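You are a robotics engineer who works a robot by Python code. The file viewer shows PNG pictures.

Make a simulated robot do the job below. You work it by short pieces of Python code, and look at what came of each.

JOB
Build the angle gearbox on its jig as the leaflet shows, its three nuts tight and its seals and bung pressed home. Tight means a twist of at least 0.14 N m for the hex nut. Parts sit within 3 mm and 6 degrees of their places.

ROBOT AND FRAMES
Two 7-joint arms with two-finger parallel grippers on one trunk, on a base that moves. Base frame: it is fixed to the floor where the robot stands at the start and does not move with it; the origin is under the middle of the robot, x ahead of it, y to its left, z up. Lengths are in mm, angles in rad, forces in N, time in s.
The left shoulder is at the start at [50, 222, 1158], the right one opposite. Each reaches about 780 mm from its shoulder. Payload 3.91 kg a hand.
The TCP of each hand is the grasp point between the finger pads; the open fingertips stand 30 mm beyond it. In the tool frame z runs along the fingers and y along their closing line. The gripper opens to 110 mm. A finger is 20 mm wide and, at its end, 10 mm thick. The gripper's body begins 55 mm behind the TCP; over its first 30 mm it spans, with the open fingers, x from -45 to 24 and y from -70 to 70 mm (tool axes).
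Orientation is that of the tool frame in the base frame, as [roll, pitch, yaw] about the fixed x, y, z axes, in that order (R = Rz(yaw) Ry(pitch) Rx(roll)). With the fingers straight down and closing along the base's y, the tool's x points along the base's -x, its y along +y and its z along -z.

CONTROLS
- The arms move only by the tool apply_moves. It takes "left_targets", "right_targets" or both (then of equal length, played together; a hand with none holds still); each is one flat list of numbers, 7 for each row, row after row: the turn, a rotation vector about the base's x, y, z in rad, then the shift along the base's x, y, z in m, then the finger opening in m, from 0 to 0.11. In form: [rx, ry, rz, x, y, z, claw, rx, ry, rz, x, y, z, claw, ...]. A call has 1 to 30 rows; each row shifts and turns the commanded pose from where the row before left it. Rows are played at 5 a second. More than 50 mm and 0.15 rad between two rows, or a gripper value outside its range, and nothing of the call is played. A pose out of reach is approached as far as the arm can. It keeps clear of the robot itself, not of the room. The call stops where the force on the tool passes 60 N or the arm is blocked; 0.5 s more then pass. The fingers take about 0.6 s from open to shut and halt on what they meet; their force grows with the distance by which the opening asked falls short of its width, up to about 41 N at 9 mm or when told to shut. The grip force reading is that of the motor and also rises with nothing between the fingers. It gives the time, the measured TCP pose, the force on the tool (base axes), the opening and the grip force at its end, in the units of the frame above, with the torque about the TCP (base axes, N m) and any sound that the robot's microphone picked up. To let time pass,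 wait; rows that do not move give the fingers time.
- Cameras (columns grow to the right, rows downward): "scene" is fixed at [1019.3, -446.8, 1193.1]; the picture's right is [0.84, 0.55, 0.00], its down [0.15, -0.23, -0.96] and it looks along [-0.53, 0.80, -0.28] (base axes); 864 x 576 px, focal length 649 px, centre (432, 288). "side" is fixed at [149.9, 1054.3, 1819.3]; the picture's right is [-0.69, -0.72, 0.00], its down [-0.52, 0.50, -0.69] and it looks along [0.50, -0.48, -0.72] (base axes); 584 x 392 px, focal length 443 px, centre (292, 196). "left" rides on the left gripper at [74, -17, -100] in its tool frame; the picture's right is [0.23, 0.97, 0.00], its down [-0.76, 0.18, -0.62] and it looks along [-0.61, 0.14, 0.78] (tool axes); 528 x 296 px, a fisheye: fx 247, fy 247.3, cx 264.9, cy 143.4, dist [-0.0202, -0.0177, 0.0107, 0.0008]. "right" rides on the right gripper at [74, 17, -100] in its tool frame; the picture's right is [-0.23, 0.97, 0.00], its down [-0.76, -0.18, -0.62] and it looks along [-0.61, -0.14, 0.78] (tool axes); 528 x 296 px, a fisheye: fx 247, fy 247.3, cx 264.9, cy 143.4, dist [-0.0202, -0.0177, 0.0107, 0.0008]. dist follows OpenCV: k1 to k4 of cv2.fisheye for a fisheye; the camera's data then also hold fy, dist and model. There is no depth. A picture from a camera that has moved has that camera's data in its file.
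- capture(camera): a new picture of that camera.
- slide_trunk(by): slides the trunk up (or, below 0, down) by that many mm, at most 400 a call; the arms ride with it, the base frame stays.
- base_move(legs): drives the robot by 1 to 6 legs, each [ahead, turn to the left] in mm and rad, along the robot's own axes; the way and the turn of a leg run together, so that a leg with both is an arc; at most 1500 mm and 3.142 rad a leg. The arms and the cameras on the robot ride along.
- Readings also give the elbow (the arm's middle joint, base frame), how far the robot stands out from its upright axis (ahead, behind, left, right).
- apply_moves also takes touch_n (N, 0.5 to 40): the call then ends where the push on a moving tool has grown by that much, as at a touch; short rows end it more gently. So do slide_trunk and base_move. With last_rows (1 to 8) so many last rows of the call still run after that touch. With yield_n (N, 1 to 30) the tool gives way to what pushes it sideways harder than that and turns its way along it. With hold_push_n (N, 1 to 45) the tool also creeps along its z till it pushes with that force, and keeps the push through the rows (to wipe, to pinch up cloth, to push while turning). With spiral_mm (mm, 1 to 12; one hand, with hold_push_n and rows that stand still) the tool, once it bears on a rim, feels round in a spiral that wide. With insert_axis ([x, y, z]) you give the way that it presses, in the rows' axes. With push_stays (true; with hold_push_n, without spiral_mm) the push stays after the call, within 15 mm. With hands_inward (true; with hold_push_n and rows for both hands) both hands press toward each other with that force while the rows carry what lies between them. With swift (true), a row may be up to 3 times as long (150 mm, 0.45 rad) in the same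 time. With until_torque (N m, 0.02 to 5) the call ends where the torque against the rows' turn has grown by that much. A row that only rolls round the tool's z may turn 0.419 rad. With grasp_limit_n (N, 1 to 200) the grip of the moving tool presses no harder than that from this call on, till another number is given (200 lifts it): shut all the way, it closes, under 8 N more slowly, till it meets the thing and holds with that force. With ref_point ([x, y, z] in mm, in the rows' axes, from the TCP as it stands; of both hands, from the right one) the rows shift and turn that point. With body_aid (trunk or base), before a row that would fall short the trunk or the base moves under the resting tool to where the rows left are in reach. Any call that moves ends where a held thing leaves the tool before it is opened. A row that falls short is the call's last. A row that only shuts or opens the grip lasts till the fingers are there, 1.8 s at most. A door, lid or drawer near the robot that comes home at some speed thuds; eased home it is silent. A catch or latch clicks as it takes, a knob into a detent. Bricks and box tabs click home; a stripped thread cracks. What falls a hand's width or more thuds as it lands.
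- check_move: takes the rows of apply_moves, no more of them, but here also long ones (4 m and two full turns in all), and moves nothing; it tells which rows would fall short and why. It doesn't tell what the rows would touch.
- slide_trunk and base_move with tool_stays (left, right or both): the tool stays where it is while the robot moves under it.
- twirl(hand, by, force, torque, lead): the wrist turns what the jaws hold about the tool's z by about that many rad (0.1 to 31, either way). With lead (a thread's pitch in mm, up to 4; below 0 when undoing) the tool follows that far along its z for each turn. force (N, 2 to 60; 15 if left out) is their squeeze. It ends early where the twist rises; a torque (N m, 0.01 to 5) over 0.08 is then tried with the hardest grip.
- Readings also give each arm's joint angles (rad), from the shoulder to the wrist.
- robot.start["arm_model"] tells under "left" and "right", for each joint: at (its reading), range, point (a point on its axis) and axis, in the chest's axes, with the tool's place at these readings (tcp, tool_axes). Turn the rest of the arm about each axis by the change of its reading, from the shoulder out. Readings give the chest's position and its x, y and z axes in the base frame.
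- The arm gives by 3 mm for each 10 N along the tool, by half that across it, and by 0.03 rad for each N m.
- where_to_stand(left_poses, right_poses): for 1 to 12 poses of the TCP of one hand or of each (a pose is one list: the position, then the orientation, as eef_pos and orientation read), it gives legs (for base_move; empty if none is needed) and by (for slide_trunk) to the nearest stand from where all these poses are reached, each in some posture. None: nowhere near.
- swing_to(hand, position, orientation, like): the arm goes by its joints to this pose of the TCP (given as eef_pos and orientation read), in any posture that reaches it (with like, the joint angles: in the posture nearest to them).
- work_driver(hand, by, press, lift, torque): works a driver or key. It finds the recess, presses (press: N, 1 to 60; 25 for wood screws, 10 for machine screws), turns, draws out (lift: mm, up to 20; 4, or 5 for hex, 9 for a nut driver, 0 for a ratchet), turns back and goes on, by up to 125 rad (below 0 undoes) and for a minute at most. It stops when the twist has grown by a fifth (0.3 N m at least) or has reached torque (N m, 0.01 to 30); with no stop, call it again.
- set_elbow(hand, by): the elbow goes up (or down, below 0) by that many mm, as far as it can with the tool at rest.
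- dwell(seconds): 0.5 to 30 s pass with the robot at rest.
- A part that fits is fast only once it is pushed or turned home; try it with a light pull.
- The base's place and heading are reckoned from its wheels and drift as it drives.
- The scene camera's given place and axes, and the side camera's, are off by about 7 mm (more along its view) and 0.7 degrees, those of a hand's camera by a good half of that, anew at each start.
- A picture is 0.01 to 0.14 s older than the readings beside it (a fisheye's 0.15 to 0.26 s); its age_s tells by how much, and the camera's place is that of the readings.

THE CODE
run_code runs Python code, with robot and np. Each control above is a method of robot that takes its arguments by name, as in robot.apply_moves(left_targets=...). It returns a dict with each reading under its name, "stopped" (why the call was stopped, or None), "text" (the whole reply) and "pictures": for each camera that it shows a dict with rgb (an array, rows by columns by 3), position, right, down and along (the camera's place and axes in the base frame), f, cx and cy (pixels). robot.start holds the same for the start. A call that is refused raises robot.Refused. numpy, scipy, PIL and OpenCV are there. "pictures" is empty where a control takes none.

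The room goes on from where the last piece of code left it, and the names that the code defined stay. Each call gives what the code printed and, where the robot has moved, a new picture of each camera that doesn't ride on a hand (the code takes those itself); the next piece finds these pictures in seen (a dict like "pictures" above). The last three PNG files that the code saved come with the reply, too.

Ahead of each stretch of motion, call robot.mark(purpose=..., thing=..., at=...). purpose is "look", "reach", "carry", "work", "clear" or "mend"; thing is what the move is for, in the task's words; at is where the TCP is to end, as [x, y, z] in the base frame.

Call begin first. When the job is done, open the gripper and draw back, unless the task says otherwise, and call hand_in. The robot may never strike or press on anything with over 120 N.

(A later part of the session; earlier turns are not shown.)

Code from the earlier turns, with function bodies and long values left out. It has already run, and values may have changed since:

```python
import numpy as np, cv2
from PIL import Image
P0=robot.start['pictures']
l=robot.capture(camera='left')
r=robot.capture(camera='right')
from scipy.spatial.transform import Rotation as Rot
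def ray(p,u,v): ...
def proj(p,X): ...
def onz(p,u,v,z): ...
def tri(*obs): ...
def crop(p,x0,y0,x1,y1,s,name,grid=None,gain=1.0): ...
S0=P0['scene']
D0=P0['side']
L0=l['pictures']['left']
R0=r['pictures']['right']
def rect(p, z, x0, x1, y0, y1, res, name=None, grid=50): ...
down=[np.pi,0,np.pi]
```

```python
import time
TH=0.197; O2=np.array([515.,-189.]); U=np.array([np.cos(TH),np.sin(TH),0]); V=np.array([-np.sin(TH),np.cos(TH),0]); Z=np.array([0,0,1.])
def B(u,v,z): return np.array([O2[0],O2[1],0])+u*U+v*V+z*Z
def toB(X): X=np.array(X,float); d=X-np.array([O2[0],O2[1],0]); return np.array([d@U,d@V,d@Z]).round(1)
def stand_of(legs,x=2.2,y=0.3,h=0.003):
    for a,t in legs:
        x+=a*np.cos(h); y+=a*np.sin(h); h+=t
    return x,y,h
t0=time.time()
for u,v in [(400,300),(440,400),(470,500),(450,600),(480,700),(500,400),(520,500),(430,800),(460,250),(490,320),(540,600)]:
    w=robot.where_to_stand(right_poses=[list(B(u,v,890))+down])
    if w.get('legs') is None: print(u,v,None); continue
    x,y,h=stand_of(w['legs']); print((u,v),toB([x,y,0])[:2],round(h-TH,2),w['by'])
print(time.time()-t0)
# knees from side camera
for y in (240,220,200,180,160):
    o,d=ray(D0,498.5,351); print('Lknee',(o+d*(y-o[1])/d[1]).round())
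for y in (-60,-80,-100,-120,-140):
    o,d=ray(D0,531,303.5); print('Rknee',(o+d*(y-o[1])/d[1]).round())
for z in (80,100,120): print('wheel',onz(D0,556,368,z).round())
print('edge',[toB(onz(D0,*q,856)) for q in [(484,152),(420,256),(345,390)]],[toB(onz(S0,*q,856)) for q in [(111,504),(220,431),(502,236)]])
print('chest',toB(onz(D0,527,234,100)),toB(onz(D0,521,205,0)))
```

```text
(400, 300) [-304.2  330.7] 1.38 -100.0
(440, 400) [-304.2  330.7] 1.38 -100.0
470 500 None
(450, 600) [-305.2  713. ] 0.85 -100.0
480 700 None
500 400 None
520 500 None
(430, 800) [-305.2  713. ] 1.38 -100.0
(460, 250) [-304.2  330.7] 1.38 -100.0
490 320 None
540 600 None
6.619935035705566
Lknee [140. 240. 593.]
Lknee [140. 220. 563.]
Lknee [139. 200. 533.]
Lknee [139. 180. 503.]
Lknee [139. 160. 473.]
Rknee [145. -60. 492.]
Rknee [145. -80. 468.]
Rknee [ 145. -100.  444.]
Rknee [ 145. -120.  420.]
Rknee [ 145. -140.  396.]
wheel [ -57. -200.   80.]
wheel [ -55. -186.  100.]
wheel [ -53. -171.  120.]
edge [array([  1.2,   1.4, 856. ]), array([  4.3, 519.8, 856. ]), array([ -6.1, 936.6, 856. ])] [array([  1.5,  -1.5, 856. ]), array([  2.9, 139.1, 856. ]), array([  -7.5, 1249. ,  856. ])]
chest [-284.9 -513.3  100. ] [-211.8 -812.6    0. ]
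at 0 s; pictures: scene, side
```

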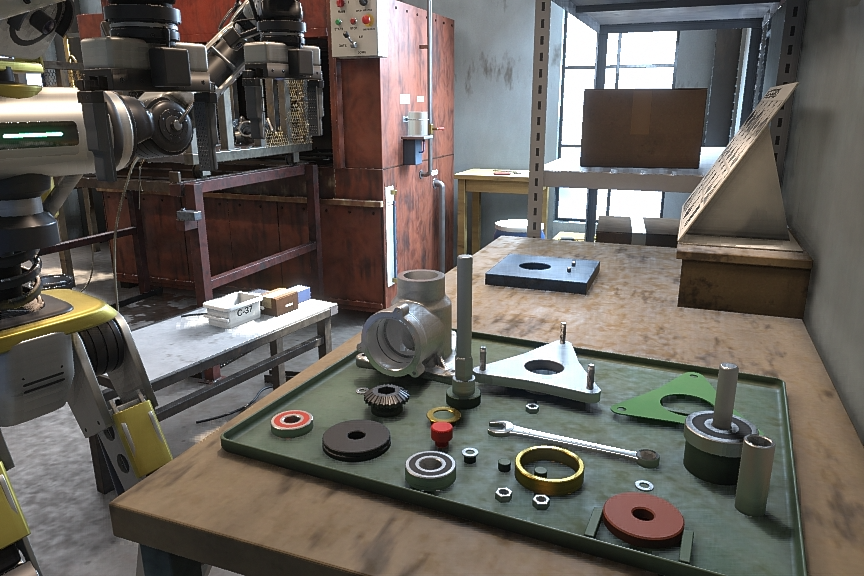

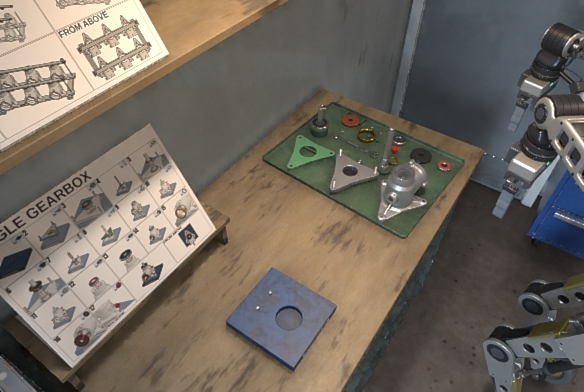

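```python
for q in [(172,29),(280,26),(395,40)]: print('floor L',toB(onz(L0,*q,0)),toB(onz(L0,*q,100)))
for q in [(246,23),(300,8)]: print('floor R',toB(onz(R0,*q,0)),toB(onz(R0,*q,100)))
for q in [(440,262),(420,290),(362,385)]: print('floor D',toB(onz(D0,*q,0)),toB(onz(D0,*q,100)))
AM=robot.start['arm_model']
def fk(hand,q,allpts=False):
    m=AM[hand]; R=np.eye(3); t=np.zeros(3); pts=[];axs=[]
    for i in range(7):
        p=R@np.array(m['point'][i])+t; a=R@np.array(m['axis'][i]); a/=np.linalg.norm(a)
        pts.append(p);axs.append(a)
        Ri=Rot.from_rotvec(a*(q[i]-m['at'][i])).as_matrix()
        R=Ri@R; t=Ri@(t-p)+p
    tcp=R@np.array(m['tcp'])+t; Rt=R@np.array(m['tool_axes']).T
    return (tcp,Rt,np.array(pts),np.array(axs)) if allpts else (tcp,Rt)
def ik(hand,pos,R,q0,it=150,marg=0.03):
    m=AM[hand]; lo,hi=np.array(m['range']).T; lo=lo+marg; hi=hi-marg; q=np.array(q0,float)
    for k in range(it):
        tcp,Rt,pts,axs=fk(hand,q,True)
        e=np.r_[(pos-tcp)/300,Rot.from_matrix(R@Rt.T).as_rotvec()]
        if np.linalg.norm(e)<1e-3: break
        J=np.vstack([np.cross(axs,tcp-pts).T/300,axs.T])
        act=np.ones(7)
        for _ in range(2):
            Ja=J*act; dq=Ja.T@np.linalg.solve(Ja@Ja.T+0.003*np.eye(6),e)
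            act=np.where(((q<=lo+1e-6)&(dq<0))|((q>=hi-1e-6)&(dq>0)),0,act)
        n=np.abs(dq).max()
        if n>0.3: dq*=0.3/n
        q=np.clip(q+dq,lo,hi)
    return q,np.linalg.norm(e[:3])*300,np.linalg.norm(e[3:])
for h in('left','right'):
    tcp,Rt,pts,axs=fk(h,AM[h]['at'],True); print(np.linalg.norm(pts[3]-pts[1]),np.linalg.norm(pts[5]-pts[3]),np.linalg.norm(tcp-pts[5]))
    q=np.array(AM[h]['at']); 
    for e in (0.035,0.2,0.4,0.6):
        q[3]=e; pts=fk(h,q,True)[2]; print(e,np.linalg.norm(pts[5]-pts[1]))
print(np.round(fk('right',[0,0,0,0,0,0,0],True)[2]),np.round(fk('right',[0,0,0,0,0,0,0],True)[3],2),np.round(fk('right',[0]*7)[1],2))
crop(R0,230,30,480,220,5,'a.png',20,1.2)
crop(L0,0,0,528,200,2.6,'b.png',40,1.8)
crop(S0,60,0,340,200,5,'c.png',20,1.5)
```

```text
floor L [42.7 25.9  0. ] [ 22.8  64.2 100. ]
floor L [ 39.4 599.2   0. ] [ 19.8 592.5 100. ]
floor L [  33.1 1260.8   -0. ] [  14.  1202.3  100. ]
floor R [25.7 36.6  0. ] [ 12.   51.1 100. ]
floor R [ 60.4 314.3   0. ] [ 43.9 306.6 100. ]
floor D [  13.4 -187.6    0. ] [   6.3 -106.4  100. ]
floor D [30.2 19.2  0. ] [ 22.2  89.1 100. ]
floor D [ 43.8 565.7   0. ] [ 35.1 605.6 100. ]
298.3415659944152 288.69655349518814 190.00026315771248
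0.035 586.2852821002272
0.2 586.7405992691199
0.4 581.9447521618813
0.6 571.3359351197089
298.26789971433396 288.6850359821236 190.00002631578766
0.035 586.1957677980507
0.2 586.6582322526623
0.4 581.8717763370705
0.6 571.2730588379887
[[  50. -158.    0.]
 [  50. -222.    0.]
 [  50. -222.  -89.]
 [  70. -222. -298.]
 [  50. -222. -390.]
 [  50. -222. -586.]
 [  50. -222. -641.]] [[ 0. -1.  0.]
 [-1.  0. -0.]
 [ 0. -0. -1.]
 [-0. -1. -0.]
 [ 0.  0. -1.]
 [-0. -1.  0.]
 [ 0. -0. -1.]] [[-1.  0.  0.]
 [ 0.  1. -0.]
 [-0. -0. -1.]]
at 0 s; pictures: a.png, b.png, c.png
```

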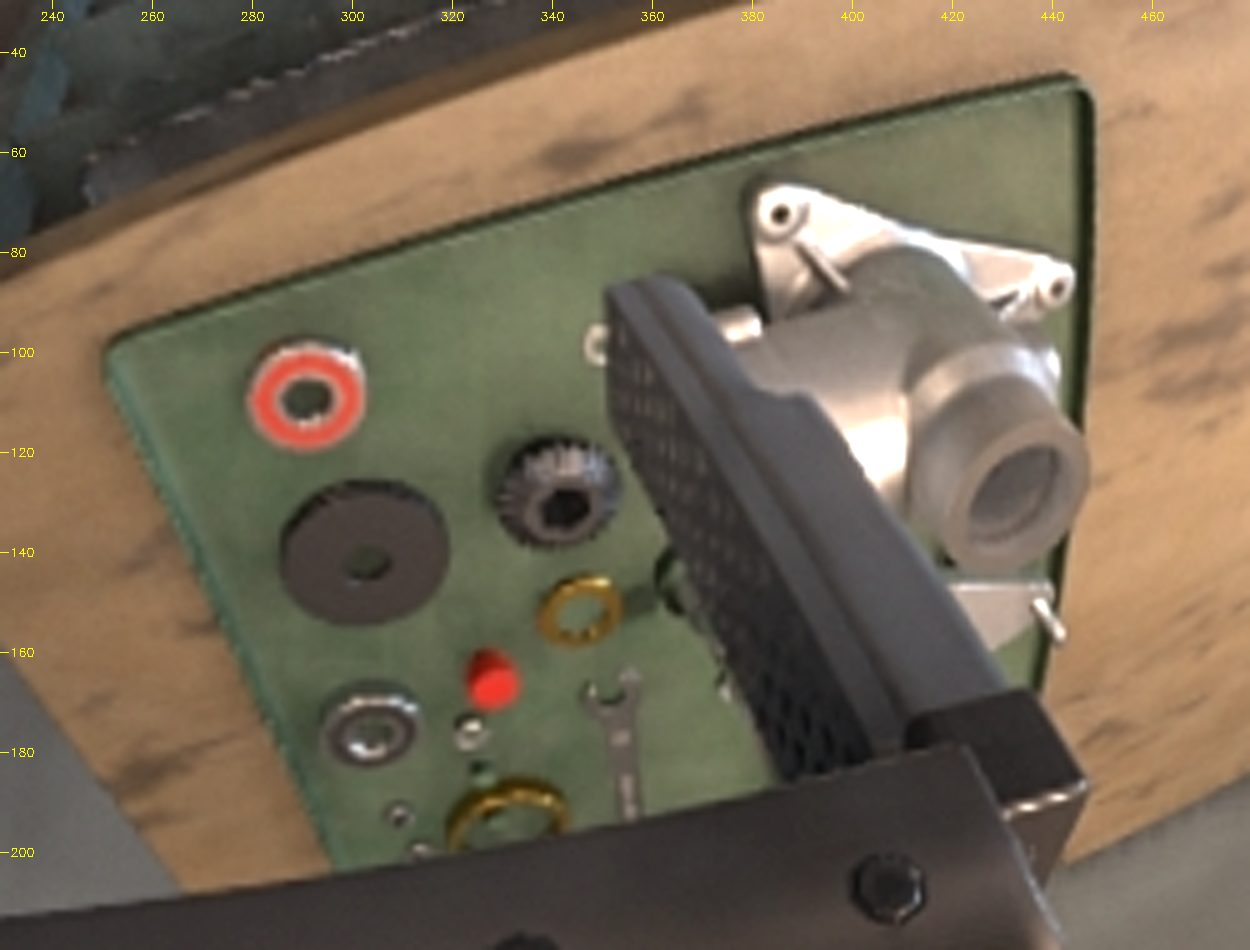

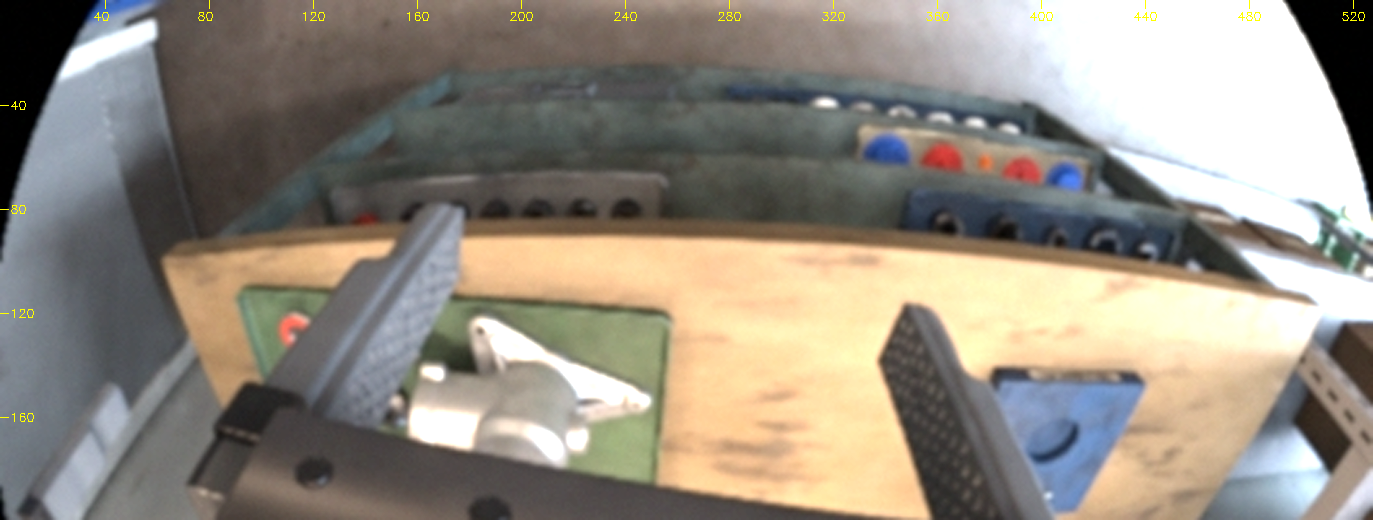

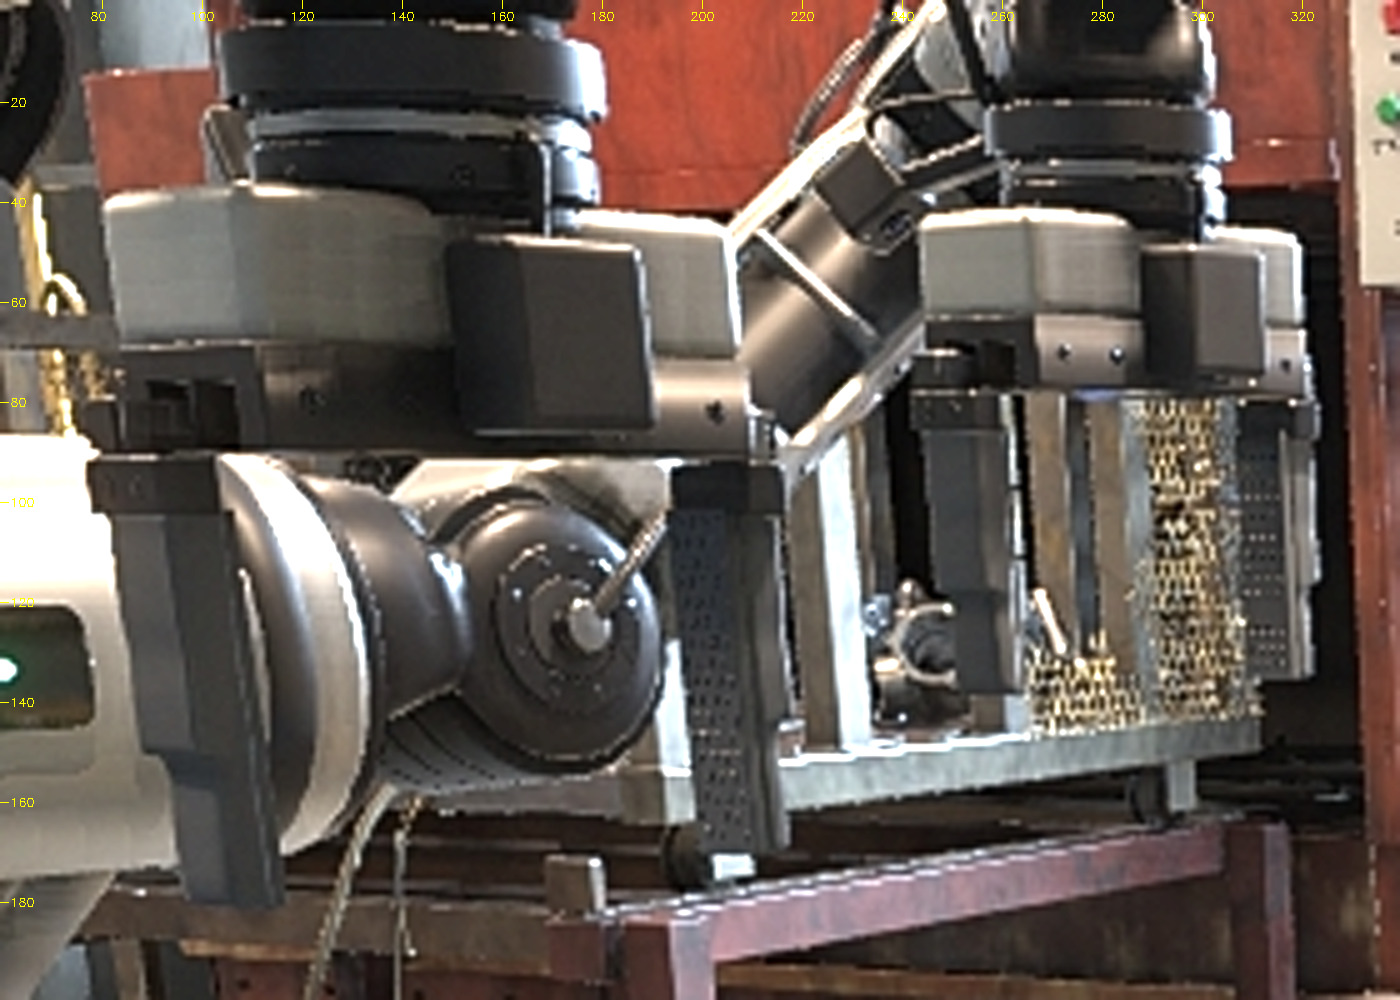

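```python
LOG=[]
ST={}
def upd(r):
    for k,v in r.items():
        if k not in('pictures','text'): ST[k]=v
    return r
upd(robot.start)
def pose(h='right'): return np.array(ST[h+'_eef_pos'],float),Rot.from_euler('xyz',ST[h+'_orientation']).as_matrix()
print('white bench',toB(onz(S0,336,305,450)),toB(onz(S0,150,370,450)),toB(onz(S0,100,492,0)),'red',toB(onz(S0,215,378,0)))
robot.mark(purpose='look',thing='leaflet',at=[float(x) for x in B(-265,990,1154)])
r=upd(robot.base_move(legs=[[271,1.765],[150,0]]))
print(r['text'])
x,y,h=ST['robot x, y, heading']; print(toB([x,y,0]),h-TH)
```

```text
white bench [-770.4 1683.5  450. ] [-953.   944.5  450. ] [-1206.7   921.9     0. ] red [-1460.9  1769.2     0. ]
clock: 8.3
left_eef_pos: [-148.7, 451.3, 1176.3]
left_orientation: [-3.141, 0.001, -1.505]
left_wrist_force: [-0.3, 0.8, 0.3]
left_wrist_torque: [0.03, -0.01, -0.01]
left_finger_gap: 109.9
left_grip_force: 0.1
left_joint angles: [0.105, 2.18, 0.417, 2.135, -0.782, 1.627, -2.454]
left_elbow: [-307.4, 212.1, 1337.3]
right_eef_pos: [150.2, 594.0, 1152.8]
right_orientation: [3.142, -0.001, -1.506]
right_wrist_force: [-0.5, -0.4, 0.9]
right_wrist_torque: [0.0, 0.04, 0.02]
right_finger_gap: 110.2
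right_grip_force: 0.1
right_joint angles: [1.815, 0.251, -1.262, 1.545, -1.326, 1.937, -1.765]
right_elbow: [414.2, 539.9, 1234.2]
trunk travel left (down, up): [-400.0, 82.0]
robot x, y, heading: [159.2, 192.4, 1.634]
stands out: [449.0, 293.0, 536.0, 342.0]
chest position: [157.2, 191.2, 1157.8]
chest axes: [[-0.0655, 0.9978, -0.0003], [-0.9978, -0.0655, 0.0], [0.0, 0.0003, 1.0]]
stops so far: 1
stopped in leg 2: the robot was blocked (base on something outside, right, 0.05 m up); the commanded pose is now the measured one
[-274.3  443.7    0. ] 1.4369999999999998
at 8 s; pictures: scene, side
```

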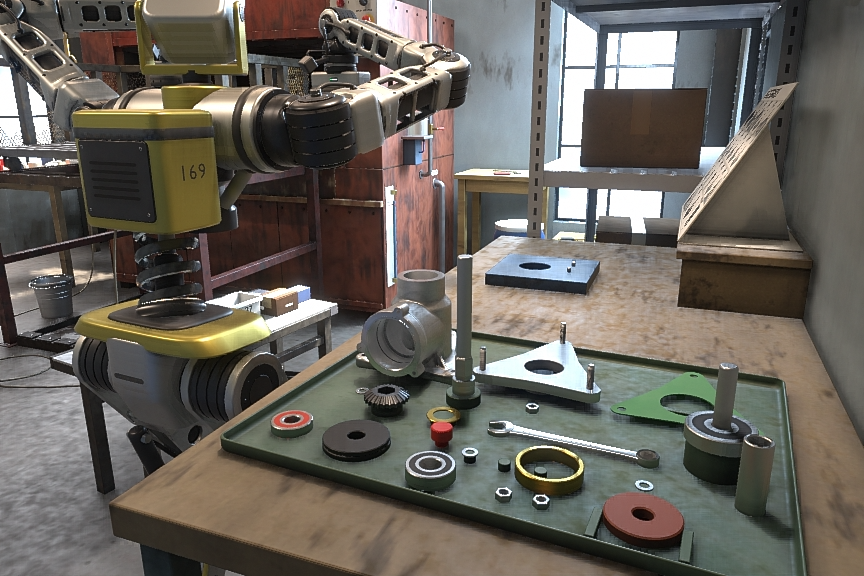

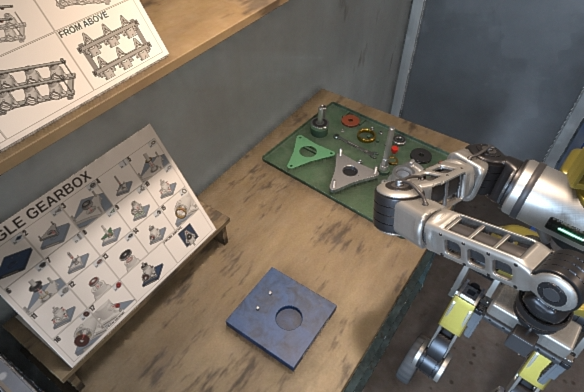

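```python
from scipy.spatial.transform import Slerp
from scipy.interpolate import CubicSpline, PchipInterpolator
Rt0=Rot.from_euler('xyz',robot.start['right_orientation']).as_matrix()
CAMP=np.array([74.,17.,-100.]); 
CAMR=np.array([[-0.2273,0.9738,0],[-0.7612,-0.1776,-0.6237],[-0.6074,-0.1419,0.7816]]).T
u_,s_,vt_=np.linalg.svd(CAMR); CAMR=u_@vt_
def unit(a): a=np.array(a,float); return a/np.linalg.norm(a)
def Rv(v): return Rot.from_rotvec(v).as_matrix()
def lookpose(C,T,up=Z,row=100,col=265):
    a=unit(T-C); r=unit(np.cross(a,up)); d=np.cross(a,r)
    Rc=np.stack([r,d,a],1)@Rv([(row-143.4)/247,0,0])@Rv([0,-(col-265)/247,0])
    R=Rc@CAMR.T
    return C-R@CAMP,R
def chest():
    return np.array(ST['chest position']),np.array(ST['chest axes']).T
def ikw(pos,R,q0=None,hand='right'):
    c,Rc=chest()
    return ik(hand,Rc.T@(pos-c),Rc.T@R,ST[hand+'_joint angles'] if q0 is None else q0)
def wristd(pos,R):
    c,Rc=chest(); return np.linalg.norm(pos-190*R[:,2]-(c+Rc@np.array([50,-222.2,0])))
GRIP={'right':110.,'left':110.}
CMD={}
def mkrows(wps,start,step=40.,rstep=0.13,ease=True):
    # wps: list of (pos,R,opening); smooth path through them, eased at both ends
    P=[start[0]]+[np.array(w[0],float) for w in wps]; Rs=[start[1]]+[w[1] for w in wps]; G=[start[2]]
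    for w in wps: G.append(G[-1] if (len(w)<3 or w[2] is None) else w[2])
    d=[max(np.linalg.norm(P[i+1]-P[i])/step,np.linalg.norm(Rot.from_matrix(Rs[i+1]@Rs[i].T).as_rotvec())/rstep,1e-3) for i in range(len(wps))]
    t=np.r_[0,np.cumsum(d)]
    fp=PchipInterpolator(t,np.array([toBf(p) for p in P])) if len(P)>2 else None
    sl=Slerp(t,Rot.from_matrix(np.array(Rs)))
    n=max(1,int(np.ceil(t[-1]-1e-6)))
    while True:
        w=np.ones(n)
        if ease and n>=4: w[0]=0.55; w[-1]=0.45
        s=np.minimum(np.cumsum(w)/w.sum()*t[-1],t[-1])
        ps=[B(*x) for x in fp(s)] if fp is not None else [P[0]+(P[1]-P[0])*x/t[-1] for x in s]
        rs=sl(s).as_matrix(); gs=np.interp(s,t,G)
        rows=[];p0,R0_=P[0],Rs[0]
        for p,R,g in zip(ps,rs,gs):
            rows.append(list(Rot.from_matrix(R@R0_.T).as_rotvec())+list((p-p0)/1000)+[float(np.clip(g,0,110))/1000]); p0,R0_=p,R
        a=np.array(rows)
        if np.linalg.norm(a[:,3:6],axis=1).max()<=min(0.049,step*1.2/1000) and np.linalg.norm(a[:,:3],axis=1).max()<=0.148: return a,list(zip(ps,rs,gs))
        n+=1
def toBf(X): d=np.array(X,float)-np.array([O2[0],O2[1],0]); return np.array([d@U,d@V,d@Z])
def cur(h='right'):
    if h in CMD: return CMD[h][0],CMD[h][1],GRIP[h]
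    p,R=pose(h); return p,R,GRIP[h]
def chk(wps,h='right',**k):
    a,pp=mkrows(wps,cur(h),**k)
    q=np.array(ST[h+'_joint angles']); worst=0
    for p,R,g in pp:
        q,e,er=ikw(p,R,q,h); worst=max(worst,e+er*100)
    print('rows',len(a),'ik worst',round(worst,1),'q',q.round(2),'wrist d',round(wristd(pp[-1][0],pp[-1][1])))
    if len(a)>30:
        a,_=mkrows(wps,cur(h),step=48,rstep=.145,ease=False)
        if len(a)>30:
            idx=np.linspace(0,len(pp)-1,26).round().astype(int); p0,R0_,_g=cur(h); rr=[]
            for i in idx:
                p,R,g=pp[i]; rr.append(list(Rot.from_matrix(R@R0_.T).as_rotvec())+list((p-p0)/1000)+[g/1000]); p0,R0_=p,R
            a=np.array(rr)
    print(robot.check_move(**{h+'_targets':[float(x) for x in a.ravel()]})['text'])
def rep(r,h='right'):
    p,R=pose(h)
    extra=[l for l in r['text'].split('\n') if not any(l.startswith(x) for x in('clock','left_','right_','trunk tr','robot x','stands out','chest','stops so'))]
    print('t',ST['clock'],'tcp',toB(p),'F',toBv(ST[h+'_wrist_force']),'T',toBv(ST[h+'_wrist_torque'],2),'gap',ST[h+'_finger_gap'],'gf',ST[h+'_grip_force'],'q',np.round(ST[h+'_joint angles'],2),' | '.join(extra))
def toBv(v,n=1): v=np.array(v,float); return np.array([v@U,v@V,v@Z]).round(n)
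def play(a,h='right',quiet=False,**kw):
    a=np.array(a,float).reshape(-1,7); p,R,g=cur(h)
    n=len(a); parts=np.array_split(np.arange(n),int(np.ceil(n/30)))
    for idx in parts:
        r=upd(robot.apply_moves(**{h+'_targets':[float(x) for x in a[idx].ravel()]},**kw))
        for row in a[idx]: R=Rv(row[:3])@R; p=p+row[3:6]*1000
        GRIP[h]=a[idx][-1,6]*1000; CMD[h]=(p,R)
        if r['stopped'] or 'measured one' in r['text'] or any(k in kw for k in('hold_push_n','yield_n')):
            CMD.pop(h,None)
            if r['stopped']: break
    if not quiet: rep(r,h)
    return r
def go(wps,h='right',step=40.,rstep=0.13,ease=True,quiet=False,**kw):
    a,pp=mkrows(wps,cur(h),step,rstep,ease); return play(a,h,quiet,**kw)
PICS={}
def snap(name,cam='right'):
    p=robot.capture(camera=cam)['pictures'][cam]
    if cam in('left','right'):
        p['tcp']=pose(cam); p['gap']=ST[cam+'_finger_gap']
    PICS[name]=p; return p
def mark(purpose,thing,at): robot.mark(purpose=purpose,thing=thing,at=[round(float(x),1) for x in at])
LB=np.array([430,828,972.]); LT=np.array([578,826,1224.]); LN=unit([-(LT-LB)[2],0,(LT-LB)[0]])
def leaf(f,v): x=LB+(LT-LB)*f; return B(x[0],v,x[2])
def leafclear(p,R):
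    pts=[p+R@np.array([x,y,z]) for x,y,z in [(10,65,30),(10,-65,30),(-10,65,30),(-10,-65,30),(-45,0,-55),(24,70,-55),(24,-70,-55),(85,17,-90)]]
    return min((toBf(x)-LB)@LN for x in pts).round(), min(x[2] for x in pts).round()
w1=lookpose(B(322,985,1232),leaf(.62,1050)); w2=lookpose(B(290,1000,1165),leaf(.25,1060))
for w in(w1,w2): print(toB(w[0]),toBv(w[1][:,2],2),wristd(*w),leafclear(*w))
a,pp=mkrows([w1],cur()); print([tuple(toB(p).round()) for p,R,g in pp[::3]],[leafclear(p,R) for p,R,g in pp[::3]])
chk([w1]); chk([w1,w2])
```

```text
[ 419.9 1016.6 1160. ] [0.95 0.31 0.04] 572.8084144968511 (np.float64(65.0), np.float64(1114.0))
[ 376.3 1029.  1078.6] [ 0.94  0.32 -0.11] 565.2749712514251 (np.float64(58.0), np.float64(1041.0))
[(np.float64(-186.0), np.float64(844.0), np.float64(1153.0)), (np.float64(-88.0), np.float64(872.0), np.float64(1154.0)), (np.float64(11.0), np.float64(900.0), np.float64(1155.0)), (np.float64(109.0), np.float64(928.0), np.float64(1156.0)), (np.float64(208.0), np.float64(956.0), np.float64(1158.0)), (np.float64(306.0), np.float64(984.0), np.float64(1159.0)), (np.float64(405.0), np.float64(1012.0), np.float64(1160.0))] [(np.float64(552.0), np.float64(1120.0)), (np.float64(472.0), np.float64(1108.0)), (np.float64(395.0), np.float64(1104.0)), (np.float64(321.0), np.float64(1109.0)), (np.float64(247.0), np.float64(1122.0)), (np.float64(167.0), np.float64(1123.0)), (np.float64(78.0), np.float64(1115.0))]
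rows 20 ik worst 375.4 q [ 1.58  0.83 -2.54  1.   -2.83  1.31 -2.97] wrist d 573
right hand would fall short: row 7, 8, 9, 10, 11, 12, 13, 14, 15, 16, 17, 18, 19, 20 (row 7: joint 6, 7 at its end (1 is at the shoulder); short by 26.0 mm and 0.105 rad; another posture of the arm reaches the last pose; with body_aid the robot looks for a place from which the rows are in reach)
rows 35 ik worst 379.3 q [ 1.43  0.78 -2.54  1.1  -2.83  1.44 -2.97] wrist d 565
right hand would fall short: row 6, 7, 8, 9, 10, 11, 12, 13, 14, 15, 16, 17, 18, 19, 20, 21, 22, 23, 24, 25, 26 (row 6: joint 6, 7 at its end (1 is at the shoulder); short by 29.0 mm and 0.07 rad; another posture of the arm reaches the last pose; with body_aid the robot looks for a place from which the rows are in reach)
at 8 s; pictures: scene, side
```

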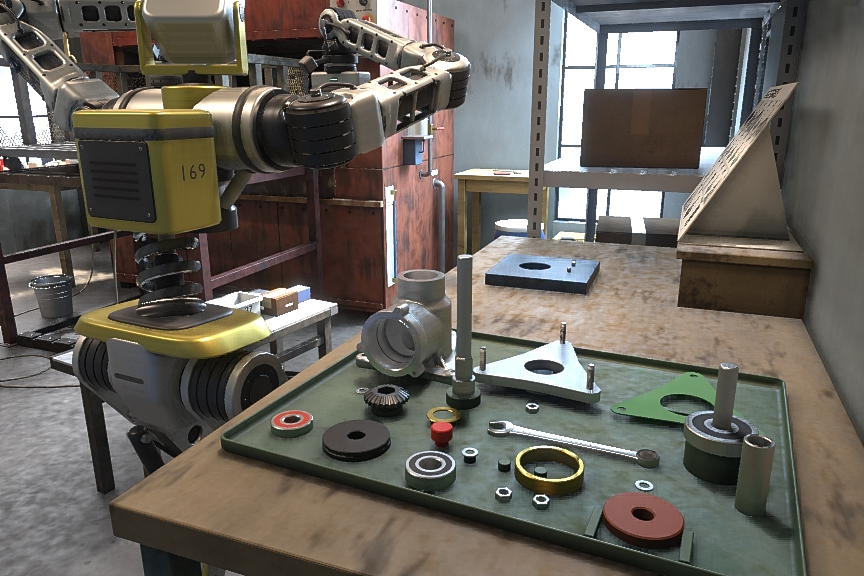

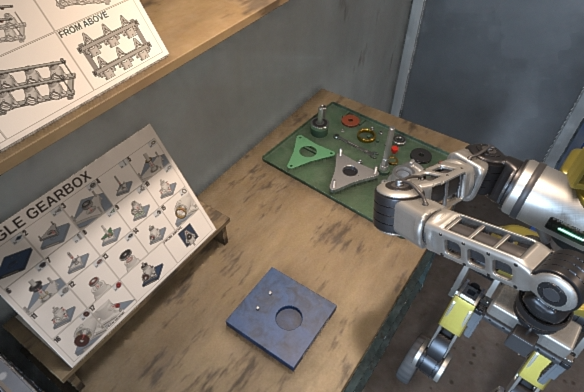

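```python
rng=np.random.default_rng(0)
LO,HI=np.array(AM['right']['range']).T
def sols(pos,R,n=40):
    out=[]
    for i in range(n):
        q,e,er=ikw(pos,R,rng.uniform(LO,HI)*0.8)
        if e<1 and er<0.01: out.append(q)
    return out
def fkw(q,hand='right',allp=False):
    c,Rc=chest(); t,R,pts,ax=fk(hand,q,True)
    return (c+Rc@t,Rc@R,c+pts@Rc.T) if allp else (c+Rc@t,Rc@R)
S=sols(*w1); S.sort(key=lambda q:(q[5]>0,q[2]))
for q in S: print(q.round(2),toB(fkw(q,allp=True)[2][3]))
print(toB(fkw(ST['right_joint angles'])[0]),toB(pose()[0]))
```

```text
[ 1.66  0.67 -1.91  0.58  0.17 -1.02 -1.67] [ 150.7  683.8 1173.4]
[ 1.46  0.67 -1.22  0.58 -0.28 -1.01 -1.87] [ 150.3  683.6 1136.4]
[ 1.43  0.66 -1.12  0.58 -0.35 -1.   -1.89] [ 148.8  684.4 1131.2]
[ 1.36  0.62 -0.84  0.58 -0.54 -0.97 -1.97] [ 142.3  688.  1117.3]
[ 1.32  0.59 -0.68  0.58 -0.66 -0.95 -2.01] [ 137.2  690.9 1110.2]
[ 1.3   0.57 -0.57  0.58 -0.74 -0.93 -2.04] [ 132.8  693.4 1105.6]
[ 1.29  0.54 -0.48  0.58 -0.81 -0.91 -2.06] [ 128.7  695.8 1102.2]
[ 1.28  0.53 -0.4   0.58 -0.87 -0.89 -2.08] [ 125.4  697.7 1099.6]
[ 1.33  0.21  0.74  0.58 -1.98 -0.57 -2.15] [  62.4  734.6 1104.7]
[ 1.34  0.2   0.79  0.58 -2.03 -0.55 -2.14] [  60.5  735.7 1106.5]
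[ 1.35  0.2   0.8   0.58 -2.05 -0.55 -2.14] [  59.6  736.2 1107.2]
[ 1.38  0.17  0.94  0.58 -2.24 -0.51 -2.09] [  53.8  739.6 1114.1]
[ 1.49  0.12  1.33  0.58 -2.83 -0.44 -1.88] [  43.6  746.  1138.2]
[ 1.6   0.12  1.69  0.58  2.83 -0.44 -1.61] [  42.3  747.  1163.4]
[ 1.75  0.18  2.23  0.58  2.05 -0.55 -1.35] [  55.3  739.8 1196.9]
[ 1.76  0.62 -2.3   0.58 -2.7   0.99  1.58] [ 142.5  688.7 1193. ]
[ 1.73  0.64 -2.16  0.58 -2.8   1.    1.55] [ 146.1  686.5 1186.3]
[ 1.43  0.66 -1.12  0.58  2.79  1.    1.25] [ 148.7  684.5 1131.1]
[ 1.36  0.62 -0.86  0.58  2.61  0.97  1.18] [ 142.9  687.7 1118.4]
[ 1.25  0.42 -0.01  0.58  1.94  0.79  0.98] [ 104.5  709.8 1090.9]
[1.25 0.39 0.09 0.58 1.85 0.77 0.97] [  98.9  713.1 1090.8]
[1.33 0.21 0.75 0.58 1.16 0.56 0.99] [  62.3  734.6 1104.7]
[1.34 0.2  0.77 0.58 1.12 0.56 1.  ] [  61.2  735.3 1106. ]
[1.38 0.17 0.93 0.58 0.91 0.51 1.05] [  54.5  739.4 1114. ]
[1.4  0.16 1.03 0.58 0.78 0.49 1.09] [  51.1  741.4 1119.1]
[1.49 0.12 1.35 0.58 0.27 0.44 1.28] [  42.8  746.3 1139.8]
[ 1.62  0.12  1.78  0.58 -0.45  0.45  1.59] [  43.2  746.5 1169.1]
[ 1.75  0.18  2.25  0.58 -1.13  0.56  1.8 ] [  56.1  739.3 1198.1]
[ 1.76  0.18  2.25  0.58 -1.13  0.56  1.81] [  55.9  739.3 1198.5]
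[ 1.76  0.18  2.26  0.58 -1.14  0.56  1.81] [  56.6  739.  1198.6]
[ 1.76  0.18  2.27  0.58 -1.15  0.56  1.81] [  56.8  738.9 1198.9]
[-204.5  840.  1152.1] [-204.5  839.3 1152.8]
at 8 s; pictures: none, as the robot has not moved
```

```python
def eul(R): return [float(x) for x in Rot.from_matrix(R).as_euler('xyz')]
def jpath(q1,n=10):
    q0=np.array(ST['right_joint angles']); return [fkw(q0+(q1-q0)*s) for s in np.linspace(0,1,n)]
def swing(pos,R,like,h='right'):
    r=upd(robot.swing_to(hand=h,position=[float(x) for x in pos],orientation=eul(R),like=[float(x) for x in like])); CMD.pop(h,None); rep(r,h); return r
q1,e,er=ikw(*w1,[1.6,0.67,-1.7,0.58,0.05,-1.02,-1.7])
cl=[leafclear(*w) for w in jpath(q1)]
print(q1.round(2),[(toB(w[0]).round().tolist(),float(c[0])) for w,c in zip(jpath(q1),cl)])
if min(c[0] for c in cl)>50:
    mark('look','leaflet',w1[0]); swing(*w1,q1)
    p=snap('leaf1'); crop(p,0,0,528,230,3,'a.png')
```

```text
[ 1.6   0.68 -1.71  0.58  0.04 -1.02 -1.72] [([-204.0, 840.0, 1152.0], 566.0), ([-240.0, 872.0, 1150.0], 598.0), ([-258.0, 923.0, 1167.0], 632.0), ([-246.0, 993.0, 1195.0], 641.0), ([-193.0, 1070.0, 1222.0], 596.0), ([-96.0, 1138.0, 1238.0], 522.0), ([34.0, 1176.0, 1238.0], 424.0), ([179.0, 1169.0, 1222.0], 296.0), ([315.0, 1114.0, 1193.0], 160.0), ([420.0, 1016.0, 1160.0], 65.0)]
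t 12.6 tcp [ 420.3 1016.9 1160. ] F [-0.2  0.4  0.1] T [0.02 0.01 0.  ] gap 110.2 gf 0.0 q [ 1.56  0.68 -1.6   0.58 -0.04 -1.03 -1.74]
at 13 s; pictures: scene, side, a.png
```

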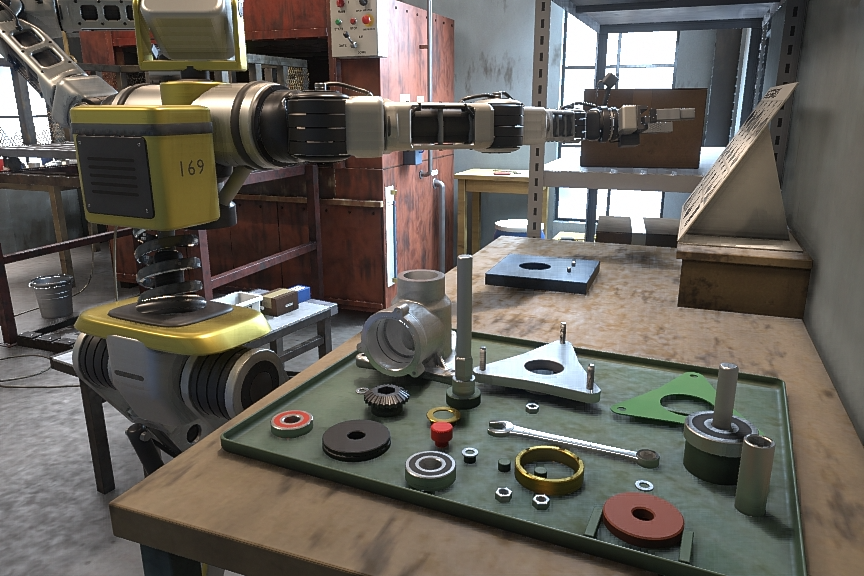

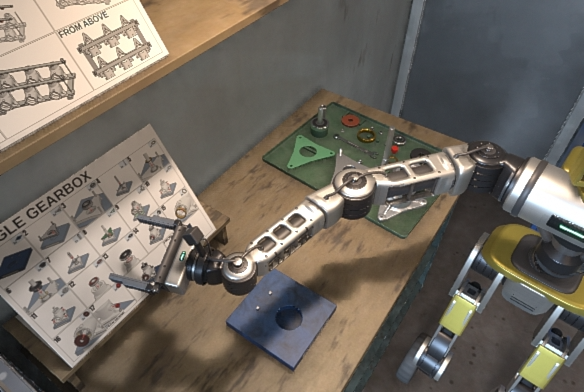

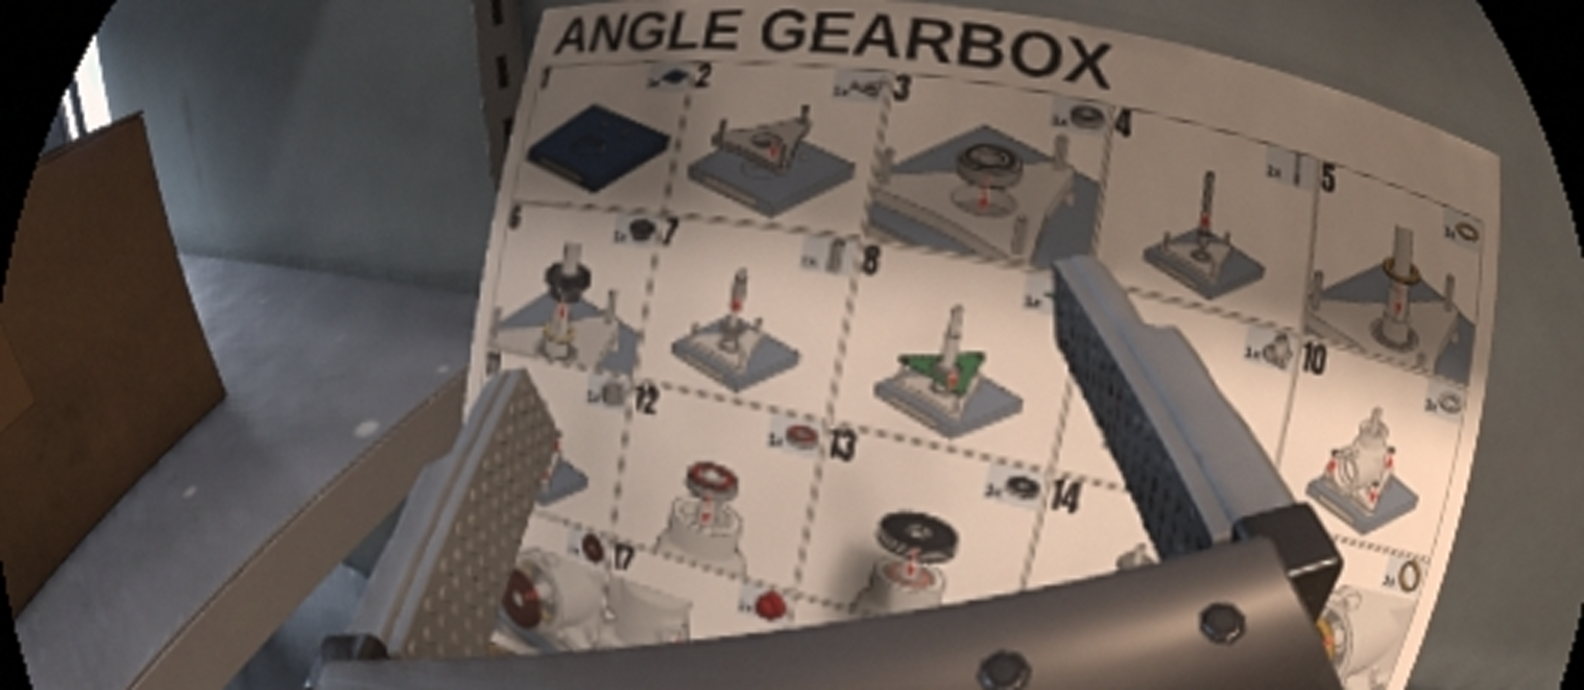

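```python
mark('look','leaflet',w2[0]); go([w2])
p2=snap('leaf2')
def stack(cam,n=6):
    return np.mean([robot.capture(camera=cam)['pictures'][cam]['rgb'].astype(np.float32) for i in range(n)],0)
p2['rgb']=stack('right').round().astype(np.uint8)
def rectleaf(p,f0,f1,v0,v1,res,name,gain=1.3):
    L=np.linalg.norm(LT-LB); fs=np.arange(f1,f0,-res/L); vs=np.arange(v1,v0,-res)
    F,VV=np.meshgrid(fs,vs,indexing='ij'); x=LB+(LT-LB)*F[...,None]
    X=np.array([O2[0],O2[1],0])+x[...,0:1]*U+VV[...,None]*V+x[...,2:3]*Z
    uv=proj(p,X.reshape(-1,3)).reshape(*F.shape,2).astype(np.float32)
    im=p['rgb'].astype(np.float32); im=im+0.8*(im-cv2.GaussianBlur(im,(0,0),1.0))
    im=cv2.remap(im,uv[...,0],uv[...,1],cv2.INTER_LANCZOS4)
    Image.fromarray(np.clip(im*gain,0,255).astype(np.uint8)).save(name)
rectleaf(p2,-0.05,0.65,820,1280,0.3,'a.png'); rectleaf(PICS['leaf1'],0.2,0.9,820,1280,0.3,'b.png',1.45)
```

```text
t 13.7 tcp [ 372.7 1028.6 1078.8] F [ 0.6 -0.1  0.6] T [-0.01 -0.03 -0.01] gap 110.2 gf 0.0 q [ 1.44  0.66 -1.54  0.7   0.04 -1.14 -1.73] right joints allow a turn about the tool's z of: [5.061, -1.396]
at 14 s; pictures: scene, side, a.png, b.png
```

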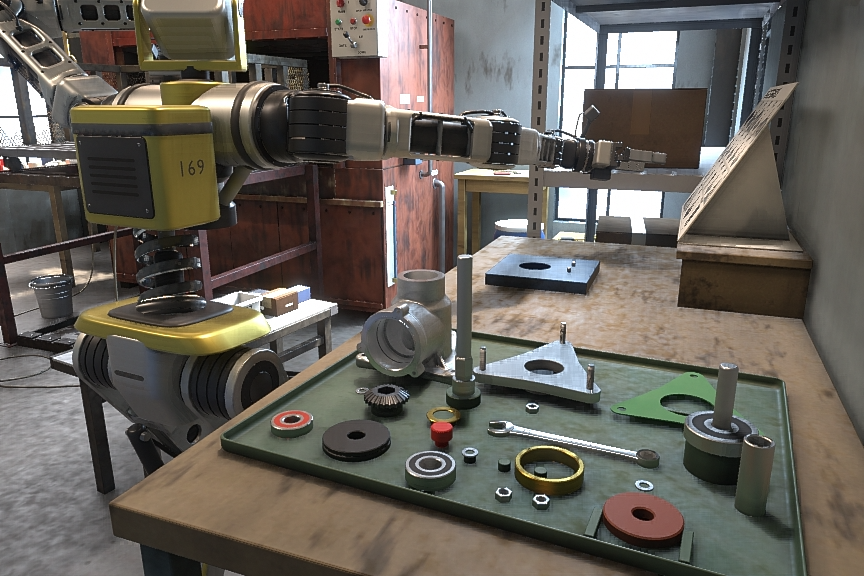

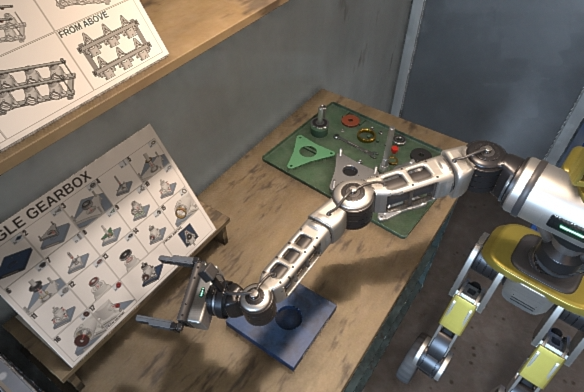

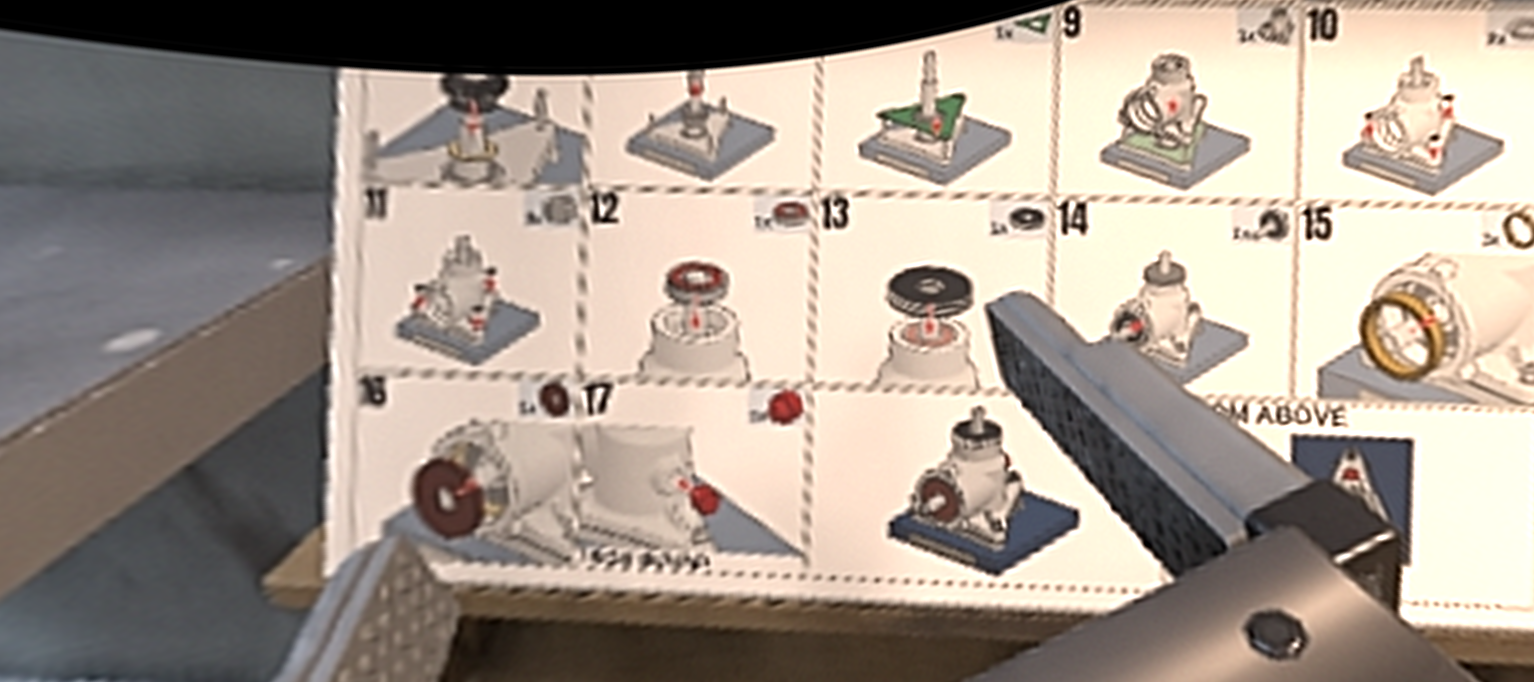

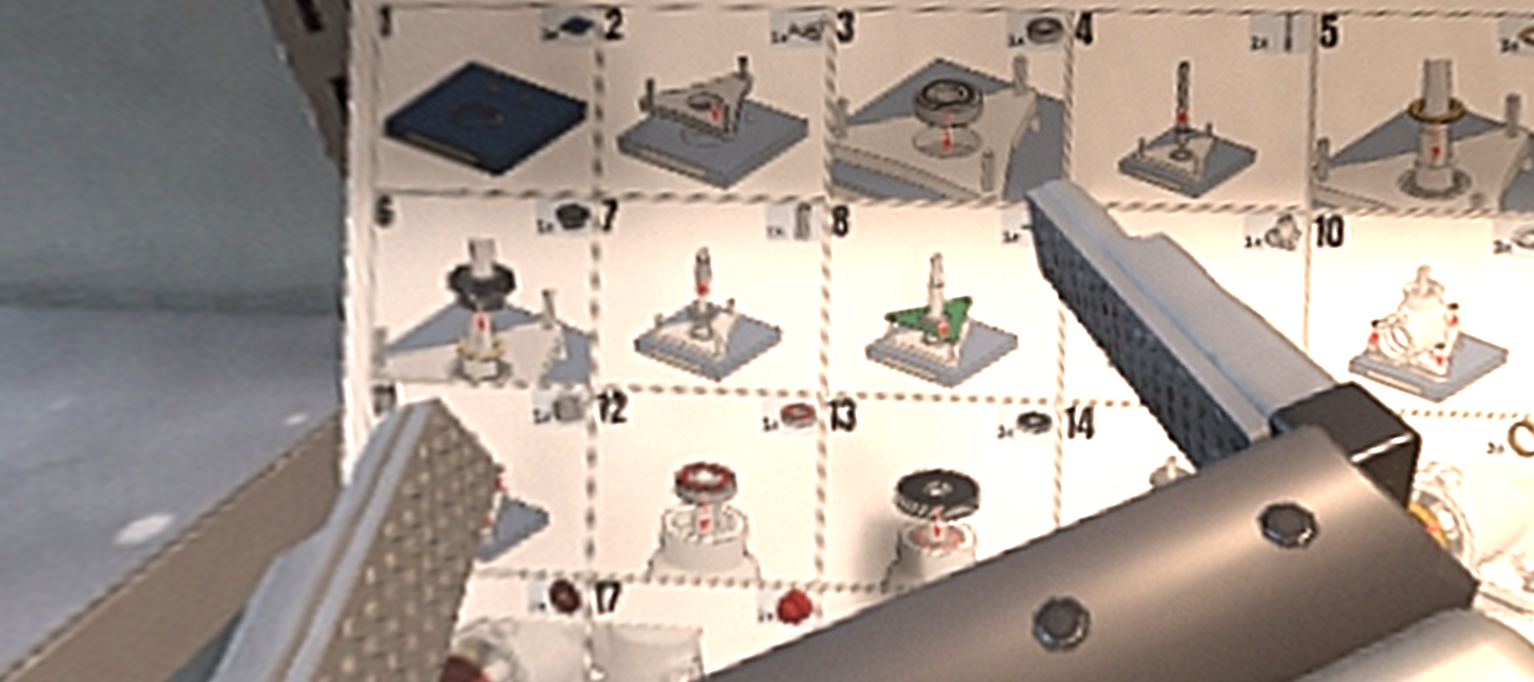

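```python
def tp(x,y,z,pr=None):
    p,R=pr if pr is not None else pose(); return p+R@np.array([x,y,z],float)
Sc=snap('s_l2','scene'); Dc=snap('d_l2','side')
def overlay(p,pts,x0,y0,x1,y1,s,name,gain=1.0,grid=10,lines=()):
    crop(p,x0,y0,x1,y1,s,name,grid,gain); c=np.array(Image.open(name)).copy()
    for X in (proj(p,pts) if len(pts) else []):
        cv2.circle(c,(int((X[0]-x0+.5)*s),int((X[1]-y0+.5)*s)),3,(255,0,255),-1)
    for L in lines:
        uv=(proj(p,L)-[x0-.5,y0-.5])*s
        cv2.polylines(c,[(uv*16).round().astype(np.int32)],False,(0,255,255),1,cv2.LINE_AA,4)
    Image.fromarray(c).save(name)
pts=[tp(0,60,30),tp(0,-60,30),tp(0,0,-190),tp(74,17,-100),fkw(ST['right_joint angles'],allp=True)[2][3],fkw(ST['right_joint angles'],allp=True)[2][1]]
overlay(Dc,pts,120,130,520,350,3,'a.png',1.2,20); overlay(Sc,pts,280,70,700,200,3,'b.png',1.2,20)
print(proj(Dc,pts).round(1),proj(Sc,pts).round(1))
```

```text
[[163.4 245.7]
 [139.3 301.1]
 [254.4 292.1]
 [200.6 259.6]
 [352.6 199.4]
 [482.3 166.4]] [[685.7 158.1]
 [664.9 166.4]
 [564.2 149. ]
 [616.8 115.2]
 [502.9 140.5]
 [323.8 123.3]]
at 14 s; pictures: a.png, b.png
```

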